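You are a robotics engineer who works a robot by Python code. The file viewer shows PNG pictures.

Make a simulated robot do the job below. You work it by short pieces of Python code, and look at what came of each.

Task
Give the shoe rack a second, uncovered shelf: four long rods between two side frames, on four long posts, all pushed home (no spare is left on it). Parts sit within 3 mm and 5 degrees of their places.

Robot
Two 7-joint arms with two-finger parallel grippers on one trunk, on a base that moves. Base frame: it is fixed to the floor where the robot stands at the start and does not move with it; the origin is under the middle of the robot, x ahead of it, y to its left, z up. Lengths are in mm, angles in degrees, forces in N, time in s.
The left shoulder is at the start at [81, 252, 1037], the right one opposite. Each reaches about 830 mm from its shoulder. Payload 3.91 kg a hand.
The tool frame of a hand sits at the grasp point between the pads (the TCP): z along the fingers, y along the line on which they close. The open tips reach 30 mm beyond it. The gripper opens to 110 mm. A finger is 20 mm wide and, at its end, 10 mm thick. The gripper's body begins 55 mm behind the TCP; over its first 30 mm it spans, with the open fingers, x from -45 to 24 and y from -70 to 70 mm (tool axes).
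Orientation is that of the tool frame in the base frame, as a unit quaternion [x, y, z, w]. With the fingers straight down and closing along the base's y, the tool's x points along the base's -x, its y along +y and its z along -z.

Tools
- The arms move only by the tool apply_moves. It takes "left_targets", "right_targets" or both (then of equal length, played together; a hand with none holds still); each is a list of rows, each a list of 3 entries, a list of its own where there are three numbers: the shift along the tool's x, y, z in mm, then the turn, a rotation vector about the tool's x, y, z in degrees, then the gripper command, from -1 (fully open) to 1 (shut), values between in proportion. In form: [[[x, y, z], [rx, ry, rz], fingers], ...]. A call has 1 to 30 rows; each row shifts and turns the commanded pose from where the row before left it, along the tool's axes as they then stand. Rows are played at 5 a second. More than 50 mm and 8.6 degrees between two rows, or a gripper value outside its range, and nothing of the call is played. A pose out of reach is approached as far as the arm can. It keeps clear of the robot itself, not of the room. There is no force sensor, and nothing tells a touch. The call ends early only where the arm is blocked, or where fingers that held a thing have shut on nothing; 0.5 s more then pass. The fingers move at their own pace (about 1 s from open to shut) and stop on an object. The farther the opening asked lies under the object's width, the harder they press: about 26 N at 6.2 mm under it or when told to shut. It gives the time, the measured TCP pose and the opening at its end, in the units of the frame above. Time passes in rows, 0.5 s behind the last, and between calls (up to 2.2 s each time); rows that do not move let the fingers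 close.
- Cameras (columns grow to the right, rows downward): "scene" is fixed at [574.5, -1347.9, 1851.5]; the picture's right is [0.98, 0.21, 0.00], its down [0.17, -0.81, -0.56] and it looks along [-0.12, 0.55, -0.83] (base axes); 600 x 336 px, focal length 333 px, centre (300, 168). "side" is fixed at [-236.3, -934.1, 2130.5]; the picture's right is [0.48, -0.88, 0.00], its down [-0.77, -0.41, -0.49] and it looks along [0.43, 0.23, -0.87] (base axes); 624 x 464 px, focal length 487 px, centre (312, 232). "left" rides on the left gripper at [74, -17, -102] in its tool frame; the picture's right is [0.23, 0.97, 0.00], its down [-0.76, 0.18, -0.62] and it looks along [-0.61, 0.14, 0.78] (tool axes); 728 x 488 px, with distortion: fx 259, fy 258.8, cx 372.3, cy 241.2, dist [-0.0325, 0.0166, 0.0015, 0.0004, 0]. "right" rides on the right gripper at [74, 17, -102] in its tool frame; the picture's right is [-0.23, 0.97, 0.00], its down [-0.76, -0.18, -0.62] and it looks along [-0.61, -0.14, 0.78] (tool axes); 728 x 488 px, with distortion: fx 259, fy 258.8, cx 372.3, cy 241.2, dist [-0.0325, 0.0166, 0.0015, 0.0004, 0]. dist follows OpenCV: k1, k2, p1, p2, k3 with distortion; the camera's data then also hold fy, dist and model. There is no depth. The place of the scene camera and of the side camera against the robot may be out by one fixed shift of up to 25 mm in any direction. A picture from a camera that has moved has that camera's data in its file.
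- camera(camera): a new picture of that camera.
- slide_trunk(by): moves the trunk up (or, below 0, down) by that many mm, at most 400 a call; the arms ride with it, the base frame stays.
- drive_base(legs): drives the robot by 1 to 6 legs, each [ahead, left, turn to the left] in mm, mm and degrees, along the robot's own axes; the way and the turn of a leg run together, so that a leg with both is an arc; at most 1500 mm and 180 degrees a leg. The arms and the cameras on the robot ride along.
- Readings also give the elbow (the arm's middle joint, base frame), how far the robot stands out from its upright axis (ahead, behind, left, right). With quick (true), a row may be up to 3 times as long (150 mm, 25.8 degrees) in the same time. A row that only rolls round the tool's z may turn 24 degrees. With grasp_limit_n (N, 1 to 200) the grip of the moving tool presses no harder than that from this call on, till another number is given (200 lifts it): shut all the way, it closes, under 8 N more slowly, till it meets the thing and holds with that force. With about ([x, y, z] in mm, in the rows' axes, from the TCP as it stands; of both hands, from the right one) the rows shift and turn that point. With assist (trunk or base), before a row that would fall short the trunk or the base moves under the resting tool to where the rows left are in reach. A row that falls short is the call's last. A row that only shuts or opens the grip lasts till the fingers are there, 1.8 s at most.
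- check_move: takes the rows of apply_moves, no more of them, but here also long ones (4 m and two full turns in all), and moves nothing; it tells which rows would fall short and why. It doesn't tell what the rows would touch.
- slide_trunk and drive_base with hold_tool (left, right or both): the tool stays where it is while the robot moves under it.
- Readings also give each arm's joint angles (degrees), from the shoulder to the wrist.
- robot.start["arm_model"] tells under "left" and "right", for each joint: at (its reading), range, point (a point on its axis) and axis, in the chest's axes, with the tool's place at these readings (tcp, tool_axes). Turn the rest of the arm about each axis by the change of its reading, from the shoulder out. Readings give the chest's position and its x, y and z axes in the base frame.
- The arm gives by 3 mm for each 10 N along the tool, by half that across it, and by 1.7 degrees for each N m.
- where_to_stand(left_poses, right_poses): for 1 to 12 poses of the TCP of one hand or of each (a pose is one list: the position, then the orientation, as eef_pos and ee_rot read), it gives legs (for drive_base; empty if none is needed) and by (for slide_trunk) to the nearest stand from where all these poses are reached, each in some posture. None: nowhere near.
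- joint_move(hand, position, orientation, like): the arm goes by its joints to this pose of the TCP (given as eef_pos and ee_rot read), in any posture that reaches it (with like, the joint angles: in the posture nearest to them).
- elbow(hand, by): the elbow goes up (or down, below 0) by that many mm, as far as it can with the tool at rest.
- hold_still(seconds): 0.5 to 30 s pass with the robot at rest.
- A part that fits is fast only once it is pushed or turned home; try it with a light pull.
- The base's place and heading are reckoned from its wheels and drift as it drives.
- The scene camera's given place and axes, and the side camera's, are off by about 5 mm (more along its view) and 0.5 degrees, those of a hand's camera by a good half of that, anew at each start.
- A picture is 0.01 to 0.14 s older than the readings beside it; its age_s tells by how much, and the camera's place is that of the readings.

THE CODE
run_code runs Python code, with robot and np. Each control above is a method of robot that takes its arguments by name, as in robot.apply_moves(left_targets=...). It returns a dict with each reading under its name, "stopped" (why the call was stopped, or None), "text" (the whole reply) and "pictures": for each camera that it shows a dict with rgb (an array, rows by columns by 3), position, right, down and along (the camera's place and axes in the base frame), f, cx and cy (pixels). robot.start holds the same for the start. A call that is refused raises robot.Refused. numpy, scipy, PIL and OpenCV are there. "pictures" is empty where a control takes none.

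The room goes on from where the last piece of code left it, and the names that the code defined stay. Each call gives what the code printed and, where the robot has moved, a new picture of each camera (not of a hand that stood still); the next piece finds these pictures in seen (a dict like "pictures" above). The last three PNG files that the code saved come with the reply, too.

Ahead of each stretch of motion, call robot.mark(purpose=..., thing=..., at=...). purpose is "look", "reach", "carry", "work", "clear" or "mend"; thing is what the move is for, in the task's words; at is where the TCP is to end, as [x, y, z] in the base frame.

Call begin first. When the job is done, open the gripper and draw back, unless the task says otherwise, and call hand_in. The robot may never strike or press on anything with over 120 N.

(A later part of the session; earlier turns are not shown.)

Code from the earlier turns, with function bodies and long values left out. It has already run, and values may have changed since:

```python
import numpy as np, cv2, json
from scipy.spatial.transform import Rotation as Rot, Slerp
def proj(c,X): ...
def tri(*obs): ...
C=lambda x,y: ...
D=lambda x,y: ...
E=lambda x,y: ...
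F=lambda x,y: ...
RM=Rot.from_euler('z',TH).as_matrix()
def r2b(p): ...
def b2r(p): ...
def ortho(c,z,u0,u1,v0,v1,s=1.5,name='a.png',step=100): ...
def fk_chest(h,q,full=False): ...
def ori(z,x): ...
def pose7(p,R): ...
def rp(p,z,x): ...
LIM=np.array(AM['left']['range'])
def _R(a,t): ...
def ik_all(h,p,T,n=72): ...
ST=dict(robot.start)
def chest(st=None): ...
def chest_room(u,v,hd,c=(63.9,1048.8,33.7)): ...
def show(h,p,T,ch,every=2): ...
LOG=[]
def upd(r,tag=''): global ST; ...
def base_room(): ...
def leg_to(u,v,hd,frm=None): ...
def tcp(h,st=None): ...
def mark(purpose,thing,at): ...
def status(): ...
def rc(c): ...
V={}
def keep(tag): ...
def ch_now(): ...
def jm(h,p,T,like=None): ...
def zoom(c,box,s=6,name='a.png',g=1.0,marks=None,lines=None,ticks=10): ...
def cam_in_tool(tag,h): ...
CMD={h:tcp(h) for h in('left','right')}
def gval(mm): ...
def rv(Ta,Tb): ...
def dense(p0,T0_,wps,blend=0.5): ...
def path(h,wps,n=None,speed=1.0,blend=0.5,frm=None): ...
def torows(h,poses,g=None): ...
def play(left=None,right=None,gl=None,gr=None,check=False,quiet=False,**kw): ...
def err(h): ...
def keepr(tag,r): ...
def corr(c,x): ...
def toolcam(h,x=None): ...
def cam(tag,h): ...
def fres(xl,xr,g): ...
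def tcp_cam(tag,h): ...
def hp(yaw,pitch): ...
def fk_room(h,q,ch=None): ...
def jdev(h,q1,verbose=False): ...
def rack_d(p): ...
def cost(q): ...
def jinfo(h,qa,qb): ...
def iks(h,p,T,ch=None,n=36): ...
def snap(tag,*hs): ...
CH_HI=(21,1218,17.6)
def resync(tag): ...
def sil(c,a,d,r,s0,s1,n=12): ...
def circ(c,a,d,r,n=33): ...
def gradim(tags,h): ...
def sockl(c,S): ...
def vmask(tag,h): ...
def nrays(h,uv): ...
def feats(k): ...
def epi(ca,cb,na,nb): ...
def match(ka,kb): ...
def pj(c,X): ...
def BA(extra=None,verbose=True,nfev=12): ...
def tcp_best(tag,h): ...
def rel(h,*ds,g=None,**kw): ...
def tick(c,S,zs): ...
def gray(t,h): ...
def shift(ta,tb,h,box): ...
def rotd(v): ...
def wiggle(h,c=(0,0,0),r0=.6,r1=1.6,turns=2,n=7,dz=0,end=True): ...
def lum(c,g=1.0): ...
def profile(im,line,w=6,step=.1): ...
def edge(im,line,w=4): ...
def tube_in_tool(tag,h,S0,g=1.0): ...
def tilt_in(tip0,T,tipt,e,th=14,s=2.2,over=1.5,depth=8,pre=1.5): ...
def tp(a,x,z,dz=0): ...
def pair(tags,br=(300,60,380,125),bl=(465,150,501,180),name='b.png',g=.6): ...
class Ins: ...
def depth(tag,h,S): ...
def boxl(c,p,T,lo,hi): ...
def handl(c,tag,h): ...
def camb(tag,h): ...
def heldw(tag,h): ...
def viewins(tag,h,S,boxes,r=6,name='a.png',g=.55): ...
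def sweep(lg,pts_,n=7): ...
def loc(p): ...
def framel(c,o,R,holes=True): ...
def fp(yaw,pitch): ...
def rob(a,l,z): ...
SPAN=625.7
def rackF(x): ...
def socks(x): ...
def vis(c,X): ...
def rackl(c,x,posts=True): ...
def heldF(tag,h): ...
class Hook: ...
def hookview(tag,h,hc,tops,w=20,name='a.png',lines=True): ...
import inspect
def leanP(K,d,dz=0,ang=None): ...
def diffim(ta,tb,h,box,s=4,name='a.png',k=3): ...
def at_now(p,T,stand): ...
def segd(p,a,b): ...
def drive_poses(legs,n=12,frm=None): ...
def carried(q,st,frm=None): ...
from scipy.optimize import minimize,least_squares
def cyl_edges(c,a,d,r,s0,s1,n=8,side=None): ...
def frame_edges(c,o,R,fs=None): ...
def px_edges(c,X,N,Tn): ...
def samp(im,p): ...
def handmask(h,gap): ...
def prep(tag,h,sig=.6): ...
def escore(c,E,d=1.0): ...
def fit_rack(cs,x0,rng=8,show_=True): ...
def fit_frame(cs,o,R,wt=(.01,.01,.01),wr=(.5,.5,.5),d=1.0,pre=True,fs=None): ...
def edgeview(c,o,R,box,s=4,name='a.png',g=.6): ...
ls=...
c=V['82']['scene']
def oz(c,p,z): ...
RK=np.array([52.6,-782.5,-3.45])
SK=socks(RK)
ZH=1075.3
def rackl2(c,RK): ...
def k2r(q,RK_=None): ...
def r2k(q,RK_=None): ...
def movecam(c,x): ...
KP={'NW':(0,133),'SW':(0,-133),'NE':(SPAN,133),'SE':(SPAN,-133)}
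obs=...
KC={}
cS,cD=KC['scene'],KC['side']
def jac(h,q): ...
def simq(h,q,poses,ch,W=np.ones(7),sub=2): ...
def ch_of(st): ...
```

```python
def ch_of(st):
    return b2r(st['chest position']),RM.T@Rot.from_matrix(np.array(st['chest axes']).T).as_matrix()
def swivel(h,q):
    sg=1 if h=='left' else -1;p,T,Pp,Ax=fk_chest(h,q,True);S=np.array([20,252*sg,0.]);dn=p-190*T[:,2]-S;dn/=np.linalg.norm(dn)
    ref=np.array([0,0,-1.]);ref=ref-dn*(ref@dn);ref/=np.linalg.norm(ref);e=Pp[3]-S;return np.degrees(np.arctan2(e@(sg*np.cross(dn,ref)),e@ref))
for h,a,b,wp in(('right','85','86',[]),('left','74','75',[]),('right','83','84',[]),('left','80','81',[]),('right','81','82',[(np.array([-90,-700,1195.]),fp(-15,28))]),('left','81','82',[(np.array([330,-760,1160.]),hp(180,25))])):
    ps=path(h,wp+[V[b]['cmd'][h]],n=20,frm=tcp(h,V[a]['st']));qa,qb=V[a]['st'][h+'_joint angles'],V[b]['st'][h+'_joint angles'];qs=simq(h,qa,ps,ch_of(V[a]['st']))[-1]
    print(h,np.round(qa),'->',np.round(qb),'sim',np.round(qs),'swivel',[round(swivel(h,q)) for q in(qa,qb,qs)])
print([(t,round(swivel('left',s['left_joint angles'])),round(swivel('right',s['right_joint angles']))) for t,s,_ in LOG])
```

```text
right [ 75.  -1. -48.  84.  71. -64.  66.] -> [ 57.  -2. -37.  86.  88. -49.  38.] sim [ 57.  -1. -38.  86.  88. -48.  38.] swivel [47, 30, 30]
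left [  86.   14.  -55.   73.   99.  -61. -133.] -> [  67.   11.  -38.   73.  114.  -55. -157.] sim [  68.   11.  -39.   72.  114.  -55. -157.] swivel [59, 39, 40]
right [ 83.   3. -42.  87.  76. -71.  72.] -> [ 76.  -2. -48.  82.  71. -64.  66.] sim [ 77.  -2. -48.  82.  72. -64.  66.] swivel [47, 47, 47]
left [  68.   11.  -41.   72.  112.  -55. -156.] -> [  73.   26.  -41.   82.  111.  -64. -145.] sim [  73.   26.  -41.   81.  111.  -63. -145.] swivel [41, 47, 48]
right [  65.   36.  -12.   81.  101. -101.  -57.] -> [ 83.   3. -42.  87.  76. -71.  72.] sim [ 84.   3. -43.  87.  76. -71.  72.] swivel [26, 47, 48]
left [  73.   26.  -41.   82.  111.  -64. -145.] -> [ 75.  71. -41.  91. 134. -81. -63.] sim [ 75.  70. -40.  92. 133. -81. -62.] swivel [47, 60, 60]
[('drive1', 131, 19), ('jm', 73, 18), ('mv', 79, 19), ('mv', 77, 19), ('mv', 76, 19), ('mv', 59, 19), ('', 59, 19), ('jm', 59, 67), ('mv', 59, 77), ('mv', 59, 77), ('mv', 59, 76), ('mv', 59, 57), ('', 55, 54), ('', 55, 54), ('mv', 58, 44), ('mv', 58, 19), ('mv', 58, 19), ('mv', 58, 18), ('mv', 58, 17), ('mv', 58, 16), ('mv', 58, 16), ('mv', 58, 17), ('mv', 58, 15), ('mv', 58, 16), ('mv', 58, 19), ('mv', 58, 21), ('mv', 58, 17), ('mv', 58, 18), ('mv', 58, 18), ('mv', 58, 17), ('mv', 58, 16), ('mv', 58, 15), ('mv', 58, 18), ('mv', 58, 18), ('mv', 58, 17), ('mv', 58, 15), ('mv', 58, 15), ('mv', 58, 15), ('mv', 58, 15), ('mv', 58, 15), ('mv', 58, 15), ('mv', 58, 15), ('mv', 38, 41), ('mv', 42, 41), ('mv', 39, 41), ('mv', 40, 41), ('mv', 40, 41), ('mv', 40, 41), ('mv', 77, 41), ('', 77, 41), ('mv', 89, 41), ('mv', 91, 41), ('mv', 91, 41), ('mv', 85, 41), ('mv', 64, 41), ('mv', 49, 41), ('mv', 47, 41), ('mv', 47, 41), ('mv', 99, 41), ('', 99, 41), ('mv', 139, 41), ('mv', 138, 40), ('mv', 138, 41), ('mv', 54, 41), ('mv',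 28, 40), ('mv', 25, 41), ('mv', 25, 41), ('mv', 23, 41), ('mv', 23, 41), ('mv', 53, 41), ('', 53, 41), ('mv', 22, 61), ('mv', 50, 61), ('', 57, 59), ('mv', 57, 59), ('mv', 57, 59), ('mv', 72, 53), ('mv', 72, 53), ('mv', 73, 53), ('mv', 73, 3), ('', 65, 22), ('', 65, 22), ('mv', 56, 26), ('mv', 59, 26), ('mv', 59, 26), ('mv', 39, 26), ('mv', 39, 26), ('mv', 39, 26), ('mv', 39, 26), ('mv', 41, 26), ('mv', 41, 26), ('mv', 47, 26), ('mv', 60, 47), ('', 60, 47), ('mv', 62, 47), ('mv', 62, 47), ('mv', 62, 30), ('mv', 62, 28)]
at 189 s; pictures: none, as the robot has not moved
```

```python
OFF=np.zeros(3)
def r2b(p): return np.array(p,float)@RM.T+OFF
def b2r(p): return (np.array(p,float)-OFF)@RM
def rc(c):
    c=dict(c);c['position']=b2r(c['position'])
    for k in('right','down','along'): c[k]=np.array(c[k],float)@RM
    return c
def base_room():
    x,y,h=ST['robot x, y, heading'];p=b2r([x,y,0]);return p[0],p[1],h-np.degrees(np.arctan2(RM[1,0],RM[0,0]))
def reframe(x,tags=()):
    "make the rack pose x (in the present frame) the new origin"
    global RM,OFF,RK,SK
    Rz=_R(2,np.radians(x[2]));o=np.array([x[0],x[1],0.]);OFF=OFF+RM@o;RM=RM@Rz
    for h in CMD: CMD[h]=(Rz.T@(CMD[h][0]-o),Rz.T@CMD[h][1])
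    for t in tags:
        for n in('left','right','scene','side'):
            if n in V[t]:
                c=V[t][n];c['position']=Rz.T@(c['position']-o)
                for k in('right','down','along'): c[k]=Rz.T@c[k]
        V[t]['cmd']={h:(Rz.T@(p-o),Rz.T@T) for h,(p,T) in V[t]['cmd'].items()}
    RK=np.zeros(3);SK=socks(RK)
print(fit_rack([prep('88','left'),prep('88','right'),prep('84','left'),prep('84','right'),prep('83','right')],RK,4))
reframe([52.8,-782.7,-3.45],['88']);status()
def dbox(Pn,lo,hi):
    d=np.maximum(np.array(lo)-Pn,Pn-np.array(hi));return np.linalg.norm(np.maximum(d,0),axis=1)+np.minimum(d.max(1),0)
def dcap(Pn,a,b,r):
    a=np.array(a,float);b=np.array(b,float);t=np.clip((Pn-a)@(b-a)/((b-a)@(b-a)),0,1);return np.linalg.norm(Pn-a-t[:,None]*(b-a),axis=1)-r
HY=[-116.3,-39.5,39.5,116.3];DONE=[]
def obst(Pn,done=None):
    o={'table':dbox(Pn,(-80,-270,715),(725,252,751)),'shelf':dbox(Pn,(-9,-142,750),(635,142,915)),'rods':dbox(Pn,(612,479,580),(1252,610,590)),'cover':dbox(Pn,(530,725,578),(1170,910,600)),'wall':1330-Pn[:,0],'swall':Pn[:,1]+370}
    o['stool']=np.maximum(np.hypot(Pn[:,0]-900,Pn[:,1]-728)-300,Pn[:,2]-580)
    for n,x in(('W',0),('E',SPAN)):
        o[n]=np.minimum.reduce([dcap(Pn,(x,-133,ZH),(x,133,ZH),12)]+[dcap(Pn,(x,s*133,900),(x,s*133,1084),9) for s in(1,-1)])
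    for i in(DONE if done is None else done): o['rod%d'%i]=dcap(Pn,(0,HY[i],ZH),(SPAN,HY[i],ZH),5)
    return o
def arm_pts(h,q,ch,gap=30):
    p,T,Pp=fk_room(h,q,ch);S,E_,W_=Pp[1],Pp[3],p-190*T[:,2];sg=-1 if h=='left' else 1;o=[]
    o+=[('upper',S+f*(E_-S),58) for f in(0,.25,.5,.75)]+[('elbow',E_,66)]+[('fore',E_+f*(W_-E_),r) for f,r in((.2,50),(.45,66),(.6,72),(.72,70),(.85,45))]+[('wrist',W_,54)]
    o+=[('hand',p+T[:,2]*z,40) for z in(-145,-115)]+[('body',p+T@[x,y,z],2) for x in(-24,24) for y in(-58,-30,0,30,58) for z in(-57,-100)]+[('scam',p+T@[-44,y,z],2) for y in(-18,0,18) for z in(-57,-90)]
    o+=[('cam',p+T@[80,sg*17,-113],26)]+[('finger',p+T@[x,s*(gap/2+y),z],1) for x in(-10,10) for s in(1,-1) for y,z in((0,30),(10,30),(16,0),(0,0),(20,-30),(0,-30))]
    return [a for a,_,_ in o],np.array([b for _,b,_ in o]),np.array([c for _,_,c in o])
def clear(h,Q,chs,gap=30,done=None,thr=45,rod=None,label=''):
    best={}
    if isinstance(chs,tuple): chs=[chs]*len(Q)
    for i,(q,ch) in enumerate(zip(Q,chs)):
        nm,Pn,r=arm_pts(h,q,ch,gap)
        if rod is not None:
            p,T,_=fk_room(h,q,ch);X=p+(rod[0]+np.linspace(0,1,40)[:,None]*(rod[1]-rod[0]))@T.T;Pn=np.vstack([Pn,X]);r=np.r_[r,[5]*40];nm=nm+['ROD']*40
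        for k,d in obst(Pn,done).items():
            d=d-r
            for grp in(('finger',),('ROD',),None):
                m=np.array([(a in grp) if grp else (a not in('finger','ROD')) for a in nm])
                if m.any():
                    j=np.where(m)[0][d[m].argmin()]
                    if d[j]<best.get((k,grp),(thr,))[0]: best[k,grp]=(round(d[j]),nm[j],i)
    Q=np.array(Q);mg=np.minimum(Q-LIM[:,0],LIM[:,1]-Q).min(0)
    print(label,h,len(Q),'q',np.round(Q[-1]).astype(int).tolist(),'sw',round(swivel(h,Q[-1])),'lim',[(i+1,round(m)) for i,m in enumerate(mg) if m<12],'min|q6|',round(np.abs(Q[:,5]).min()),'dq',round(np.abs(np.diff(Q,axis=0)).max()) if len(Q)>1 else 0,{k[0]+':'+v[1]:(v[0],v[2]) for k,v in best.items()})
class Sim:
    def __init__(s):
        s.q={h:np.array(ST[h+'_joint angles'],float) for h in CMD};s.base=base_room();c,R=ch_now()
        d=_R(2,-np.radians(s.base[2]))@(c-[s.base[0],s.base[1],0]);s.c=(d[0],d[2],np.degrees(np.arcsin(-R[2,0])));s.done=list(DONE);s.rod={'left':None,'right':None}
    def ch(s): return chest_room(*s.base,s.c)
    def pose(s,h): return fk_room(h,s.q[h],s.ch())[:2]
    def move(s,h,wps,label='',gap=30,poses=None,**kw):
        p,T=s.pose(h);ps=poses or path(h,wps,frm=(p,Rot.from_matrix(T).as_matrix()),**kw);Q=simq(h,s.q[h],ps,s.ch());clear(h,Q,s.ch(),gap,s.done,rod=s.rod[h],label=label);s.q[h]=Q[-1];s.Q=Q
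        e_=np.linalg.norm(s.pose(h)[0]-ps[-1][0])
        if e_>3: print('   SHORT',e_)
    def drive(s,*stands):
        legs=[];b=s.base
        for st in stands: legs.append(leg_to(*st,b));b=st
        chs=[chest_room(*st,s.c) for st in drive_poses(legs,frm=s.base)]
        for h in s.q: clear(h,[s.q[h]]*len(chs),chs,30,s.done,rod=s.rod[h],label='drive')
        s.base=b
    def trunk(s,c1):
        c0=np.array(s.c);dz=c1[1]-c0[1]
        for h in s.q:
            s.c=tuple(c0);p,T=s.pose(h);Q=[];chs=[]
            for t in np.linspace(0,1,10):
                s.c=tuple(c0+t*(np.array(c1)-c0));s.q[h]=simq(h,s.q[h],[(p+[0,0,dz*t],T)],s.ch())[-1];Q.append(s.q[h]);chs.append(s.ch())
            clear(h,Q,chs,30,s.done,rod=s.rod[h],label='trunk')
print([(t,s_['trunk travel left (down, up)'],np.round(s_['chest position'][2]),s_['clock']) for t,s_,_ in LOG if t==''])
print(LIM.T)
```

```text
rack [53.4, -782.19, -3.54, 0.87] score 74.3 was 69.5
[  53.4 -782.2   -3.5    0.9]
t 189.4 base [404.9 479.8 -85. ] trunk [-470.0, 45.0] out [539.0, 280.0, 629.0, 316.0]
left [ 817.3   31.  1087.9] z [-0.857, -0.126, -0.5] x [0.494, 0.077, -0.866] gap 30.0 q [ 69.  66. -42.  82. 132. -85. -76.] elb [ 969.  361. 1139.]
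right [ 600.1    1.6 1074.8] z [1.0, -0.001, 0.02] x [0.001, 1.0, -0.0] gap 21.2 q [ 55.  -2. -37.  84.  89. -48.  33.] elb [207. 205. 965.]
[('', [-298.0, 216.0], np.float64(1048.0), 17.9), ('', [-468.0, 46.0], np.float64(1218.0), 33.0), ('', [-468.0, 46.0], np.float64(1218.0), 37.4), ('', [-469.0, 46.0], np.float64(1219.0), 88.4), ('', [-468.0, 46.0], np.float64(1219.0), 106.8), ('', [-468.0, 46.0], np.float64(1219.0), 130.2), ('', [-398.0, 116.0], np.float64(1144.0), 137.6), ('', [-468.0, 46.0], np.float64(1218.0), 153.1), ('', [-469.0, 45.0], np.float64(1219.0), 159.5), ('', [-470.0, 45.0], np.float64(1221.0), 183.5)]
[[ -66.  -23. -147.    2. -164. -115. -172.]
 [ 170.  147.  147.  144.  164.  115.  172.]]
at 189 s; pictures: none, as the robot has not moved
```

```python
def lp(pitch,lean): return rotd([-lean,0,0])@hp(0,pitch)
CH_LO=(63.9,1048.8,33.7)
def hole(e,i): return np.array([8.5 if e=='W' else SPAN-8.5,HY[i],ZH])
RL=636.
LAN=(np.array([3.5,0,-5.]),np.array([3.5,0,RL-5]))
def lance(tip,tilt,yaw=0,L=None):
    T=fp(yaw,tilt);return (np.array(tip,float)-T@(L or LAN)[1],T)
def watch(i,back=0): 
    T=lp(65,30);return (hole('E',i)+[-65,55,85]-back*T[:,2],T)
def lgrip(G,tilt):
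    T=rotd([0,tilt,0])@lp(135,7);return (np.array(G,float)-20*T[:,2],T)
STR=(285,430,-90);STS=(320,830,-60)
def rel_pose(pT,stand,frm):
    Rz=_R(2,np.radians(frm[2]-stand[2]));return (np.array([frm[0],frm[1],0])+Rz@(pT[0]-[stand[0],stand[1],0]),Rz@pT[1])
def cycle(s,i,k):
    s.trunk(CH_LO)
    tipW=np.array([617,484+10.8*k,585.]);T=fp(1.1,0);g=tipW-T@LAN[0]
    s.move('right',[(g-[70,0,-40],T),(g-[60,0,0],T),(g,T)],'to rod');print('   elbow',np.round(fk_room('right',s.q['right'],s.ch())[2][3]))
    s.rod['right']=LAN
    s.move('right',[(g+[-20,0,60],T)],'lift',gap=10)
    s.trunk(CH_HI)
    car=rel_pose(lance(hole('E',i)+[-50,0,70],10),STR,s.base)
    s.move('right',[car],'raise',gap=10);print('   ',car[0],s.pose('left')[0])
    s.drive(STR)
    s.move('left',[watch(i)],'watch');s.move('right',[lance(hole('E',i),15)],'pre',gap=10);s.move('right',[lance(hole('E',i)+[24,0,0],5)],'ins',gap=10)
    p,T=s.pose('right');G=p+T@(LAN[0]+[0,0,80]);lg=lgrip(G,5)
    s.move('left',[(lg[0]+[30,0,50],lg[1]),lg],'lgrip');s.rod['right']=None
    yb=[-78,0,0,78][i];T=fp(0,0);b=np.array([-26,yb,ZH])
    s.move('right',[(p+[-75,0,0],T),(b-[35,0,0],T),(b,T)],'bar');s.move('left',[lgrip(hole('W',i)+[72,0,0],0)],'lower')
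    s.done.append(i)
    s.move('right',[(b-[50,0,0],T),(b+[-50,130,0],T)],'off');nx=watch(2,90);s.move('left',[(s.pose('left')[0]+[40,0,60],s.pose('left')[1]),nx],'park')
    s.drive(STS)
s=Sim();p,T=CMD['right']
s.move('right',[(p+[-50,0,5],fp(0,0)),(np.array([470,70,1076.]),fp(-15,0))],'off')
pk=rel_pose(watch(2,90),STR,s.base);print(pk[0])
s.move('left',[(np.array([760,60,1200.]),hp(260,50)),pk],'park')
s.drive(STS)
cycle(s,2,0)
```

```text
off right 5 q [35, 16, -33, 123, 65, -42, 62] sw 31 lim [] min|q6| 42 dq 12 {'shelf:elbow': (16, 0), 'E:finger': (8, 0)}
[ 658.6  206.  1230.9]
park left 24 q [114, 33, -54, 143, 107, -143, 202] sw 92 lim [(4, -2), (6, -29), (7, -30)] min|q6| 58 dq 15 {}
drive left 12 q [114, 33, -54, 143, 107, -143, 202] sw 92 lim [(4, 1), (6, -28), (7, -30)] min|q6| 143 dq 0 {}
drive right 12 q [35, 16, -33, 123, 65, -42, 62] sw 31 lim [] min|q6| 42 dq 0 {'shelf:fore': (36, 0)}
trunk left 10 q [136, 30, -51, 148, 125, -140, 218] sw 135 lim [(4, -4), (6, -28), (7, -46)] min|q6| 140 dq 3 {}
trunk right 10 q [44, 14, -31, 132, 58, -47, 65] sw 31 lim [] min|q6| 42 dq 1 {}
to rod right 10 q [35, -3, -28, 69, 114, -36, -31] sw 14 lim [] min|q6| 21 dq 18 {'rods:finger': (9, 9), 'stool:finger': (42, 9)}
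   elbow [188. 622. 707.]
lift right 3 q [33, 6, -36, 88, 106, -26, -13] sw 25 lim [] min|q6| 26 dq 9 {'rods:finger': (-6, 0), 'rods:ROD': (5, 0), 'stool:ROD': (15, 0)}
trunk left 10 q [116, 33, -54, 144, 110, -142, 204] sw 94 lim [(4, -4), (6, -27), (7, -46)] min|q6| 140 dq 2 {}
trunk right 10 q [24, 4, -35, 80, 111, -28, -16] sw 20 lim [] min|q6| 26 dq 1 {'rods:finger': (25, 0)}
raise right 15 q [52, 71, -6, 101, 152, -83, 33] sw 46 lim [] min|q6| 25 dq 11 {}
    [ 223.2  319.2 1254.9] [ 665.8  689.4 1227.9]
drive left 12 q [116, 33, -54, 144, 110, -142, 204] sw 94 lim [(4, 0), (6, -27), (7, -32)] min|q6| 142 dq 0 {}
drive right 12 q [52, 71, -6, 101, 152, -83, 33] sw 46 lim [] min|q6| 83 dq 0 {}
watch left 3 q [99, 45, -55, 147, 81, -140, 183] sw 79 lim [(4, -3), (6, -28), (7, -28)] min|q6| 140 dq 15 {}
pre right 3 q [57, 68, -13, 110, 144, -76, 39] sw 49 lim [] min|q6| 76 dq 4 {'E:ROD': (-9, 2)}
ins right 4 q [32, 63, -7, 110, 146, -71, 19] sw 55 lim [] min|q6| 71 dq 10 {'E:ROD': (-15, 3), 'W:finger': (23, 3), 'W:body': (35, 3), 'W:ROD': (39, 3)}
lgrip left 13 q [80, -3, -55, 104, 61, -79, 175] sw 58 lim [(4, -1), (6, -23), (7, -18)] min|q6| 79 dq 7 {'E:elbow': (4, 7)}
bar right 5 q [35, 56, -11, 94, 146, -81, 10] sw 51 lim [(5, 11)] min|q6| 74 dq 7 {'W:finger': (3, 4)}
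lower left 3 q [78, -3, -59, 101, 59, -78, 174] sw 60 lim [(7, -3)] min|q6| 78 dq 2 {}
off right 6 q [-11, 61, 27, 109, 154, -85, 4] sw 59 lim [(5, 9)] min|q6| 84 dq 14 {'W:finger': (8, 0), 'rod2:finger': (30, 0)}
park left 12 q [112, 31, -50, 143, 111, -146, 207] sw 90 lim [(4, 1), (6, -31), (7, -35)] min|q6| 80 dq 8 {'rod2:finger': (7, 0), 'rod2:elbow': (-28, 1), 'E:elbow': (18, 3)}
drive left 12 q [112, 31, -50, 143, 111, -146, 207] sw 90 lim [(4, 1), (6, -31), (7, -35)] min|q6| 146 dq 0 {}
drive right 12 q [-11, 61, 27, 109, 154, -85, 4] sw 59 lim [(5, 10)] min|q6| 85 dq 0 {'W:finger': (10, 1), 'W:scam': (19, 4)}
at 189 s; pictures: none, as the robot has not moved
```

```python
pp=LOG[0][2];print(pp.keys(),LOG[0][1]['robot x, y, heading'])
x_,y_,h_=LOG[0][1]['robot x, y, heading']
def rb(a,l,z): return np.array([x_,y_,0])+_R(2,np.radians(h_))@np.array([a,l,z],float)
c=pp['scene'];ls=[proj(c,np.array([rb(a,-110,z) for a in(-200,0,200)])) for z in(0,200,400,585,800)]+[proj(c,np.array([rb(a,-110,z) for z in(0,800)])) for a in(-200,-100,0,100,200)]
zoom(c,(180,20,400,230),5,'a.png',.8,lines=ls,ticks=20);
```

```text
dict_keys([]) [292.9, -274.7, -24.5]
Traceback (most recent call last):
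  File "code127", line 4, in <module>
    c=pp['scene'];ls=[proj(c,np.array([rb(a,-110,z) for a in(-200,0,200)])) for z in(0,200,400,585,800)]+[proj(c,np.array([rb(a,-110,z) for z in(0,800)])) for a in(-200,-100,0,100,200)]
      ~~^^^^^^^^^
KeyError: 'scene'
at 189 s; pictures: none, as the robot has not moved
```

```python
def watch(i,up=0):
    T=lp(112,5);return (hole('E',i)+[-75,0,190+up]-T@np.array([74,-17,-102.]),T)
def standR(i): return (270,max(HY[i]+480,405),-90)
for i in(2,0):
    ch=chest_room(*standR(i),CH_HI)
    for pT in(watch(i,80),watch(i),lgrip(hole('W',i)+[75,0,48],5),lgrip(hole('W',i)+[72,0,0],0)):
        print(i,np.round(pT[0]))
        for q,e,ph in iks('left',*pT,ch):
            if q[5]>0 and round(ph) in(80,100,120): print('    ',round(ph),np.round(q),np.round(e))
print([ (k,list(v.keys())) for k,v in V.items() if 'scene' in v],[ (i,list(l[2].keys())) for i,l in enumerate(LOG[:12])])
c=robot.start['pictures']['scene'];x_,y_,h_=0,0,0
ls=[proj(c,np.array([rb(a,-110,z) for a in(-200,0,200)])) for z in(0,200,400,585,800)]+[proj(c,np.array([rb(a,-110,z) for z in(0,800)])) for a in(-200,-100,0,100,200)]
zoom(c,(120,0,340,210),5,'a.png',.8,lines=ls,ticks=20);
```

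```text
2 [ 573.   46. 1222.]
     80 [136.  60. -96.  96. -60.  90. -52.] [ 797.  310. 1299.]
     80 [-44. 120.  84.  96. -60.  90. -52.] [ 797.  310. 1299.]
     100 [ 160.   55. -130.   96.  -46.   77.  -61.] [ 781.  336. 1368.]
     100 [-20. 125.  50.  96. -46.  77. -61.] [ 781.  336. 1368.]
     120 [ -7. 137.  25.  96. -29.  68. -74.] [ 741.  352. 1430.]
2 [ 573.   46. 1142.]
     80 [121.  64. -89. 102. -67.  84. -51.] [ 809.  313. 1252.]
     80 [-59. 116.  91. 102. -67.  84. -51.] [ 809.  313. 1252.]
     100 [ 151.   59. -129.  102.  -54.   70.  -60.] [ 797.  329. 1329.]
     100 [-29. 121.  51. 102. -54.  70. -60.] [ 797.  329. 1329.]
     120 [-13. 133.  25. 102. -36.  58. -72.] [ 759.  335. 1399.]
2 [  99.   41. 1136.]
     80 [ 98.   5. -70.  87. -96.  58. -15.] [ 525.  148. 1168.]
     100 [111.   8. -87.  87. -81.  44. -16.] [ 539.  146. 1235.]
     120 [ 125.    7. -104.   87.  -61.   30.  -24.] [ 532.  158. 1303.]
2 [  95.   41. 1089.]
     80 [ 96.   4. -73.  85. -99.  60. -16.] [ 514.  151. 1151.]
     100 [108.   6. -89.  85. -85.  46. -15.] [ 525.  145. 1217.]
     120 [ 121.    4. -105.   85.  -67.   32.  -21.] [ 516.  153. 1283.]
0 [ 573. -110. 1222.]
     80 [131.  55. -92.  86. -62.  92. -55.] [ 776.  165. 1297.]
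     80 [-49. 125.  88.  86. -62.  92. -55.] [ 776.  165. 1297.]
     100 [ 151.   51. -124.   86.  -47.   80.  -64.] [ 764.  187. 1360.]
     100 [-29. 129.  56.  86. -47.  80. -64.] [ 764.  187. 1360.]
     120 [-16. 139.  32.  86. -30.  71. -75.] [ 729.  201. 1417.]
0 [ 573. -110. 1142.]
     80 [118.  58. -87.  92. -69.  85. -55.] [ 790.  169. 1251.]
     80 [-62. 122.  93.  92. -69.  85. -55.] [ 790.  169. 1251.]
     100 [ 143.   55. -122.   92.  -54.   72.  -63.] [ 780.  182. 1322.]
     100 [-37. 125.  58.  92. -54.  72. -63.] [ 780.  182. 1322.]
     120 [-22. 135.  32.  92. -36.  62. -74.] [ 746.  188. 1386.]
0 [  99. -115. 1136.]
     80 [100.   3. -71.  76. -89.  57. -25.] [ 512.   32. 1178.]
     100 [112.   5. -88.  76. -72.  45. -28.] [ 523.   32. 1237.]
     120 [ 124.    4. -105.   76.  -49.   33.  -37.] [ 517.   41. 1296.]
0 [  95. -115. 1089.]
     80 [ 97.   1. -73.  74. -94.  59. -26.] [ 500.   35. 1161.]
     100 [109.   3. -90.  74. -77.  47. -27.] [ 509.   31. 1219.]
     120 [ 120.    1. -106.   74.  -56.   35.  -34.] [ 501.   37. 1276.]
[('0', ['scene', 'right', 'left', 'side', 'st']), ('1', ['scene', 'right', 'left', 'side', 'st']), ('2', ['scene', 'right', 'left', 'side', 'st']), ('3', ['scene', 'right', 'left', 'side', 'st']), ('4', ['scene', 'right', 'left', 'side', 'st']), ('5', ['scene', 'right', 'left', 'side', 'st']), ('6', ['scene', 'right', 'left', 'side', 'st']), ('7', ['scene', 'right', 'left', 'side', 'st']), ('8', ['scene', 'right', 'left', 'side', 'st']), ('9', ['scene', 'right', 'left', 'side', 'st']), ('12', ['scene', 'right', 'left', 'side', 'st']), ('82', ['left', 'right', 'scene', 'side', 'st', 'cmd']), ('88', ['left', 'right', 'scene', 'side', 'st', 'cmd'])] [(0, []), (1, []), (2, []), (3, []), (4, []), (5, []), (6, []), (7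, []), (8, []), (9, []), (10, []), (11, [])]
at 189 s; pictures: a.png
```

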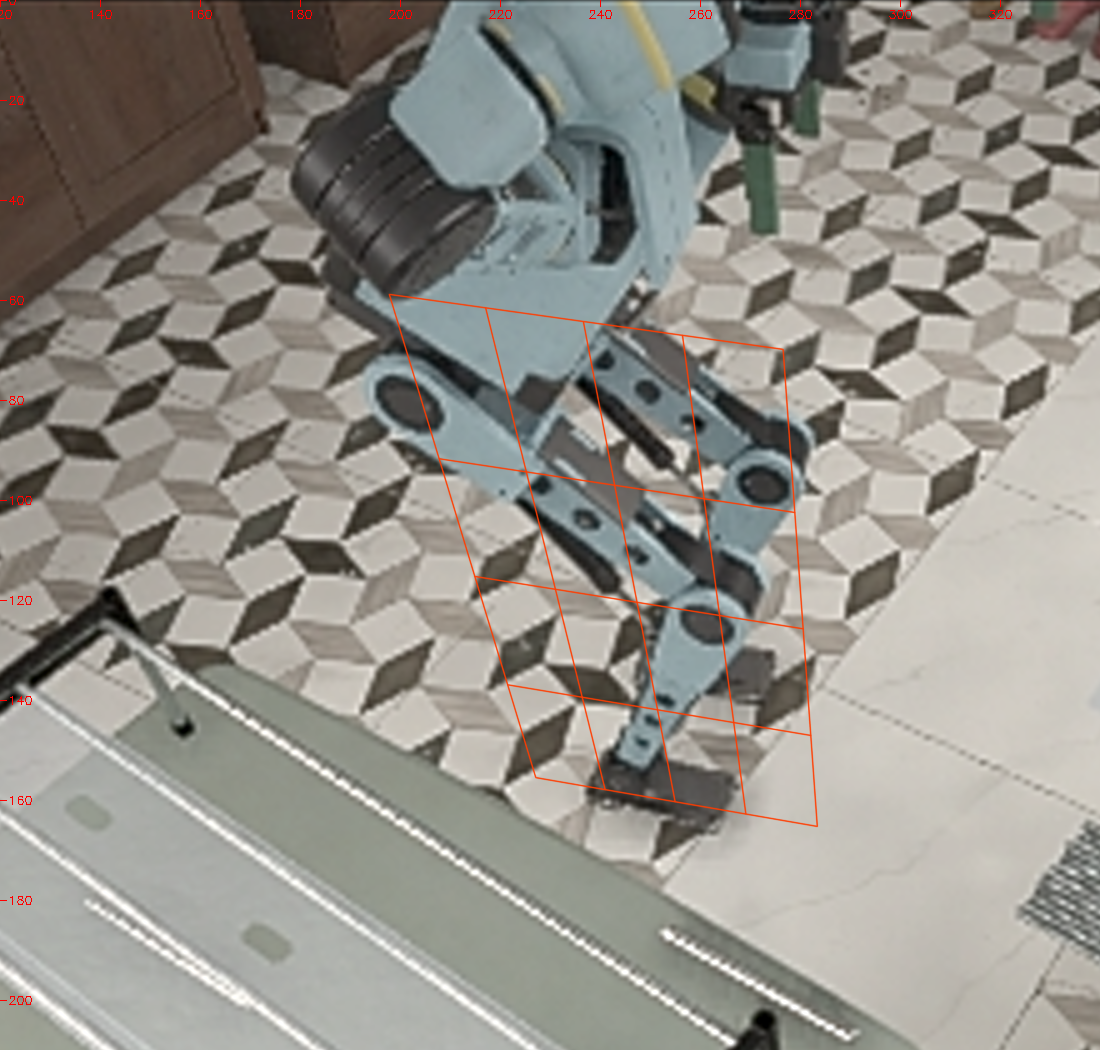

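```python
STS=(300,790,-60)
def cycle(s,i,k,inext):
    s.trunk(CH_LO)
    tipW=np.array([617,484+10.8*k,585.]);T=fp(1.1,0);g=tipW-T@LAN[0]
    s.move('right',[(g-[80,0,-40],T),(g-[60,0,0],T),(g,T)],'to rod');print('   elbow',np.round(fk_room('right',s.q['right'],s.ch())[2][3]))
    s.rod['right']=LAN
    s.trunk(CH_HI)
    car=rel_pose(lance(hole('E',i)+[-40,0,65],10),standR(i),s.base)
    s.move('right',[(np.array([470,430,1000.]),fp(12,3)),car],'raise',gap=10);print('   ',car[0],s.pose('left')[0])
    s.drive(standR(i))
    s.move('left',[watch(i)],'watch',gap=100);s.move('right',[lance(hole('E',i),15)],'pre',gap=10);s.move('right',[lance(hole('E',i)+[24,0,0],5)],'ins',gap=10)
    p,T=s.pose('right');G=p+T@(LAN[0]+[0,0,80]);lg=lgrip(G,5)
    s.move('left',[(lg[0]+[40,0,50],lg[1]),lg],'lgrip');s.rod['right']=None
    yb=[-78,0,0,78][i];T=fp(0,0);b=np.array([-26,yb,ZH])
    s.move('right',[(p+[-75,0,0],T),(b-[35,0,0],T),(b,T)],'bar');s.move('left',[lgrip(hole('W',i)+[72,0,0],0)],'lower')
    s.done.append(i)
    s.move('right',[(b-[50,0,0],T),(np.array([-80,HY[i]+130,ZH]),T)],'off');s.move('left',[(s.pose('left')[0]+[50,0,60],s.pose('left')[1]),rel_pose(watch(inext,85),standR(inext),s.base)],'park')
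    s.drive(STS)
s=Sim();p,T=CMD['right']
s.move('right',[(p+[-50,0,5],fp(0,0)),(np.array([500,30,1076.]),fp(-15,0))],'off')
pk=rel_pose(watch(2,85),standR(2),s.base);print(pk[0])
qpk=[q for q,e,ph in iks('left',*pk,s.ch()) if q[5]>0 and q[0]>0 and round(ph)==90][0];s.q['left']=qpk;print(qpk)
s.drive(STS)
cycle(s,2,0,1);print();cycle(s,1,1,0)
```

```text
off right 4 q [42, 12, -34, 113, 67, -41, 58] sw 30 lim [] min|q6| 41 dq 12 {'shelf:elbow': (16, 0), 'E:finger': (10, 0)}
[ 747.2   34.  1227. ]
[ 147.5   57.7 -112.9   94.1  -53.1   84.   -56.3]
drive left 12 q [147, 58, -113, 94, -53, 84, -56] sw 90 lim [] min|q6| 84 dq 0 {}
drive right 12 q [42, 12, -34, 113, 67, -41, 58] sw 30 lim [] min|q6| 41 dq 0 {'shelf:fore': (21, 0), 'E:finger': (43, 4)}
trunk left 10 q [163, 65, -106, 104, -55, 87, -49] sw 71 lim [(1, 7)] min|q6| 84 dq 2 {}
trunk right 10 q [51, 10, -33, 122, 59, -46, 63] sw 31 lim [] min|q6| 41 dq 1 {}
to rod right 10 q [33, -7, -31, 69, 114, -33, -35] sw 12 lim [] min|q6| 17 dq 21 {'rods:finger': (9, 9), 'stool:finger': (42, 9)}
   elbow [179. 603. 709.]
trunk left 10 q [148, 59, -113, 96, -53, 84, -55] sw 89 lim [(1, 7)] min|q6| 84 dq 2 {}
trunk right 10 q [24, -8, -29, 60, 118, -35, -37] sw 6 lim [] min|q6| 33 dq 1 {'rods:finger': (-2, 1), 'rods:ROD': (-10, 0), 'stool:finger': (42, 0), 'stool:ROD': (0, 0)}
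raise right 17 q [74, 56, -24, 85, 141, -87, 34] sw 41 lim [] min|q6| 17 dq 13 {}
    [ 269.6  214.2 1249.9] [ 798.8  530.9 1223.9]
drive left 12 q [148, 59, -113, 96, -53, 84, -55] sw 89 lim [] min|q6| 84 dq 0 {}
drive right 12 q [74, 56, -24, 85, 141, -87, 34] sw 41 lim [] min|q6| 87 dq 0 {}
watch left 3 q [142, 62, -117, 102, -59, 74, -56] sw 93 lim [] min|q6| 74 dq 5 {}
pre right 3 q [76, 54, -28, 92, 135, -82, 38] sw 44 lim [] min|q6| 82 dq 3 {'E:ROD': (-9, 2)}
ins right 4 q [56, 52, -24, 92, 140, -76, 21] sw 49 lim [] min|q6| 76 dq 7 {'E:ROD': (-15, 3), 'W:finger': (23, 3), 'W:body': (35, 3), 'W:ROD': (39, 3)}
lgrip left 13 q [127, 7, -107, 87, -55, 28, -27] sw 124 lim [] min|q6| 28 dq 5 {}
bar right 5 q [57, 46, -25, 73, 141, -86, 10] sw 45 lim [] min|q6| 79 dq 8 {'W:finger': (3, 4)}
lower left 3 q [126, 2, -112, 85, -57, 27, -26] sw 128 lim [] min|q6| 27 dq 2 {}
off right 6 q [4, 71, 7, 103, 161, -80, -3] sw 69 lim [(5, 3)] min|q6| 80 dq 17 {'W:finger': (10, 0), 'rod2:finger': (32, 0)}
park left 13 q [149, 58, -114, 95, -53, 84, -56] sw 89 lim [] min|q6| 29 dq 6 {'rod2:finger': (7, 0), 'rod2:scam': (33, 0)}
drive left 12 q [149, 58, -114, 95, -53, 84, -56] sw 89 lim [] min|q6| 84 dq 0 {}
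drive right 12 q [4, 71, 7, 103, 161, -80, -3] sw 69 lim [(5, 3)] min|q6| 80 dq 0 {'W:finger': (32, 1), 'W:wrist': (9, 10)}

trunk left 10 q [164, 64, -107, 104, -55, 87, -50] sw 71 lim [(1, 6)] min|q6| 84 dq 2 {}
trunk right 10 q [0, 69, 25, 110, 161, -80, -3] sw 58 lim [(5, 3)] min|q6| 79 dq 2 {'W:wrist': (18, 0), 'shelf:wrist': (21, 9)}
to rod right 15 q [34, -4, -37, 70, 122, -29, -39] sw 18 lim [(5, 4)] min|q6| 22 dq 11 {'shelf:wrist': (32, 0), 'W:wrist': (35, 0), 'table:wrist': (28, 4), 'rods:finger': (9, 14), 'stool:finger': (35, 14)}
   elbow [169. 594. 707.]
trunk left 10 q [149, 58, -114, 95, -53, 84, -56] sw 90 lim [(1, 6)] min|q6| 84 dq 2 {}
trunk right 10 q [24, -6, -35, 61, 125, -32, -41] sw 12 lim [] min|q6| 29 dq 1 {'rods:finger': (-2, 1), 'rods:ROD': (-10, 0), 'stool:finger': (35, 2), 'stool:ROD': (0, 0)}
raise right 17 q [82, 63, -40, 85, 150, -82, 27] sw 53 lim [] min|q6| 6 dq 12 {}
    [ 269.6  214.2 1249.9] [ 798.9  531.  1227. ]
drive left 12 q [149, 58, -114, 95, -53, 84, -56] sw 90 lim [] min|q6| 84 dq 0 {}
drive right 12 q [82, 63, -40, 85, 150, -82, 27] sw 53 lim [] min|q6| 82 dq 0 {}
watch left 3 q [143, 62, -117, 102, -58, 74, -56] sw 93 lim [] min|q6| 74 dq 5 {'rod2:finger': (28, 2)}
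pre right 3 q [84, 60, -43, 92, 144, -76, 32] sw 55 lim [] min|q6| 76 dq 3 {'E:ROD': (-9, 2)}
ins right 4 q [65, 60, -42, 92, 151, -70, 12] sw 62 lim [] min|q6| 70 dq 7 {'E:ROD': (-15, 3), 'W:finger': (23, 3), 'W:body': (35, 3), 'W:ROD': (39, 3)}
lgrip left 13 q [128, 7, -108, 87, -54, 27, -28] sw 125 lim [] min|q6| 27 dq 5 {}
bar right 5 q [50, 66, -38, 93, 161, -73, -2] sw 69 lim [(5, 2)] min|q6| 73 dq 6 {'W:finger': (3, 4), 'rod2:finger': (27, 4)}
lower left 3 q [126, 2, -112, 85, -56, 27, -26] sw 129 lim [] min|q6| 27 dq 2 {'rod2:finger': (41, 2), 'rod2:body': (28, 2)}
off right 5 q [30, 89, -36, 103, 179, -76, -23] sw 93 lim [(5, -15)] min|q6| 76 dq 8 {'W:finger': (7, 0), 'rod2:finger': (30, 0), 'rod1:finger': (30, 0)}
park left 13 q [146, 52, -113, 85, -52, 84, -61] sw 93 lim [] min|q6| 28 dq 6 {'rod2:body': (43, 0), 'rod1:finger': (7, 0), 'rod1:scam': (33, 0)}
drive left 12 q [146, 52, -113, 85, -52, 84, -61] sw 93 lim [] min|q6| 84 dq 0 {}
drive right 12 q [30, 89, -36, 103, 179, -76, -23] sw 93 lim [(5, -15)] min|q6| 76 dq 0 {'W:finger': (-7, 2), 'W:scam': (-12, 6)}
at 189 s; pictures: none, as the robot has not moved
```

```python
p,T=KE_pose=(CMD['right'][0]+[0,0,5.5],CMD['right'][1])
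end=(np.array([500,30,1085.]),fp(-15,0))
mark('clear','east side frame',end[0])
ps=[(p,T),(p,T)]+path('right',[(p-T[:,2]*45,T),end],speed=.8,frm=(p,T))
play(right=ps,gr=[1]+[gval(36)]*(len(ps)-1))
snap('89');c=prep('89','left');A=fit_frame([c],*rackF(RK)['E'],wr=(3,.5,3));B=fit_frame([c],A[0]+[0,0,170],A[1],wr=(3,1,3));print('east rel',A[1].T@(B[0]-A[0]),rv(A[1],B[1]))
s=Sim();s.drive(STS)
```

```text
right t 191.5 at [ 500.6   28.1 1085.6] err [ 0.6 -1.9  0.6] rot [0.06, -0.05, -0.07] gap 36.1 q [ 43.  12. -35. 113.  67. -41.  60.] elb [116. 255. 930.]
east rel [ -0.2 170.6   0.8] [-0.  -0.1 -0. ]
drive left 12 q [69, 66, -42, 82, 132, -85, -76] sw 62 lim [] min|q6| 85 dq 0 {}
drive right 12 q [43, 12, -35, 113, 67, -41, 60] sw 31 lim [] min|q6| 41 dq 0 {'shelf:fore': (24, 0), 'E:finger': (41, 4)}
at 191 s; pictures: scene, right, side
```

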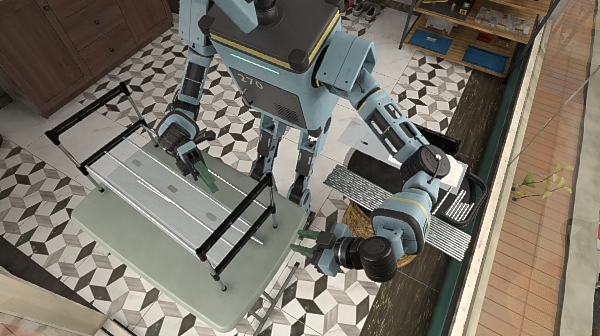

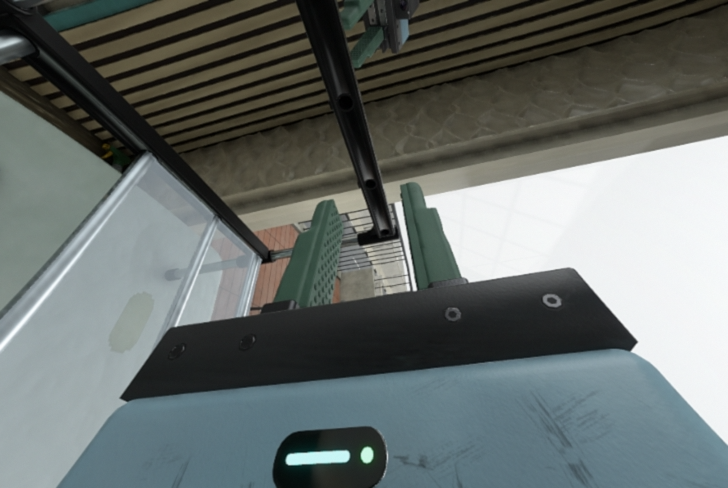

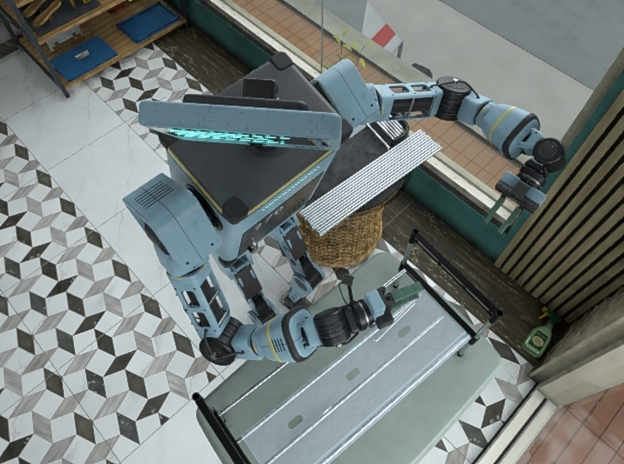

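```python
T=fp(1.1,0);g=np.array([617,484,585.])-T@LAN[0]
mark('reach','first long rod',g)
r=upd(robot.drive_base(legs=[leg_to(*STS)]));status();resync('90')
```

```text
t 193.5 base [298.8 795.9 -60. ] trunk [-470.0, 45.0] out [537.0, 280.0, 629.0, 374.0]
left [ 866.1  568.  1088.7] z [-0.72, -0.483, -0.498] x [0.413, 0.279, -0.867] gap 30.0 q [ 69.  67. -42.  82. 132. -85. -76.] elb [ 860.  928. 1137.]
right [ 580.3  427.1 1085.3] z [0.984, 0.179, 0.001] x [-0.179, 0.984, 0.001] gap 36.1 q [ 43.  12. -35. 113.  68. -41.  60.] elb [139. 468. 932.]
at 194 s; pictures: scene, right, left, side
```

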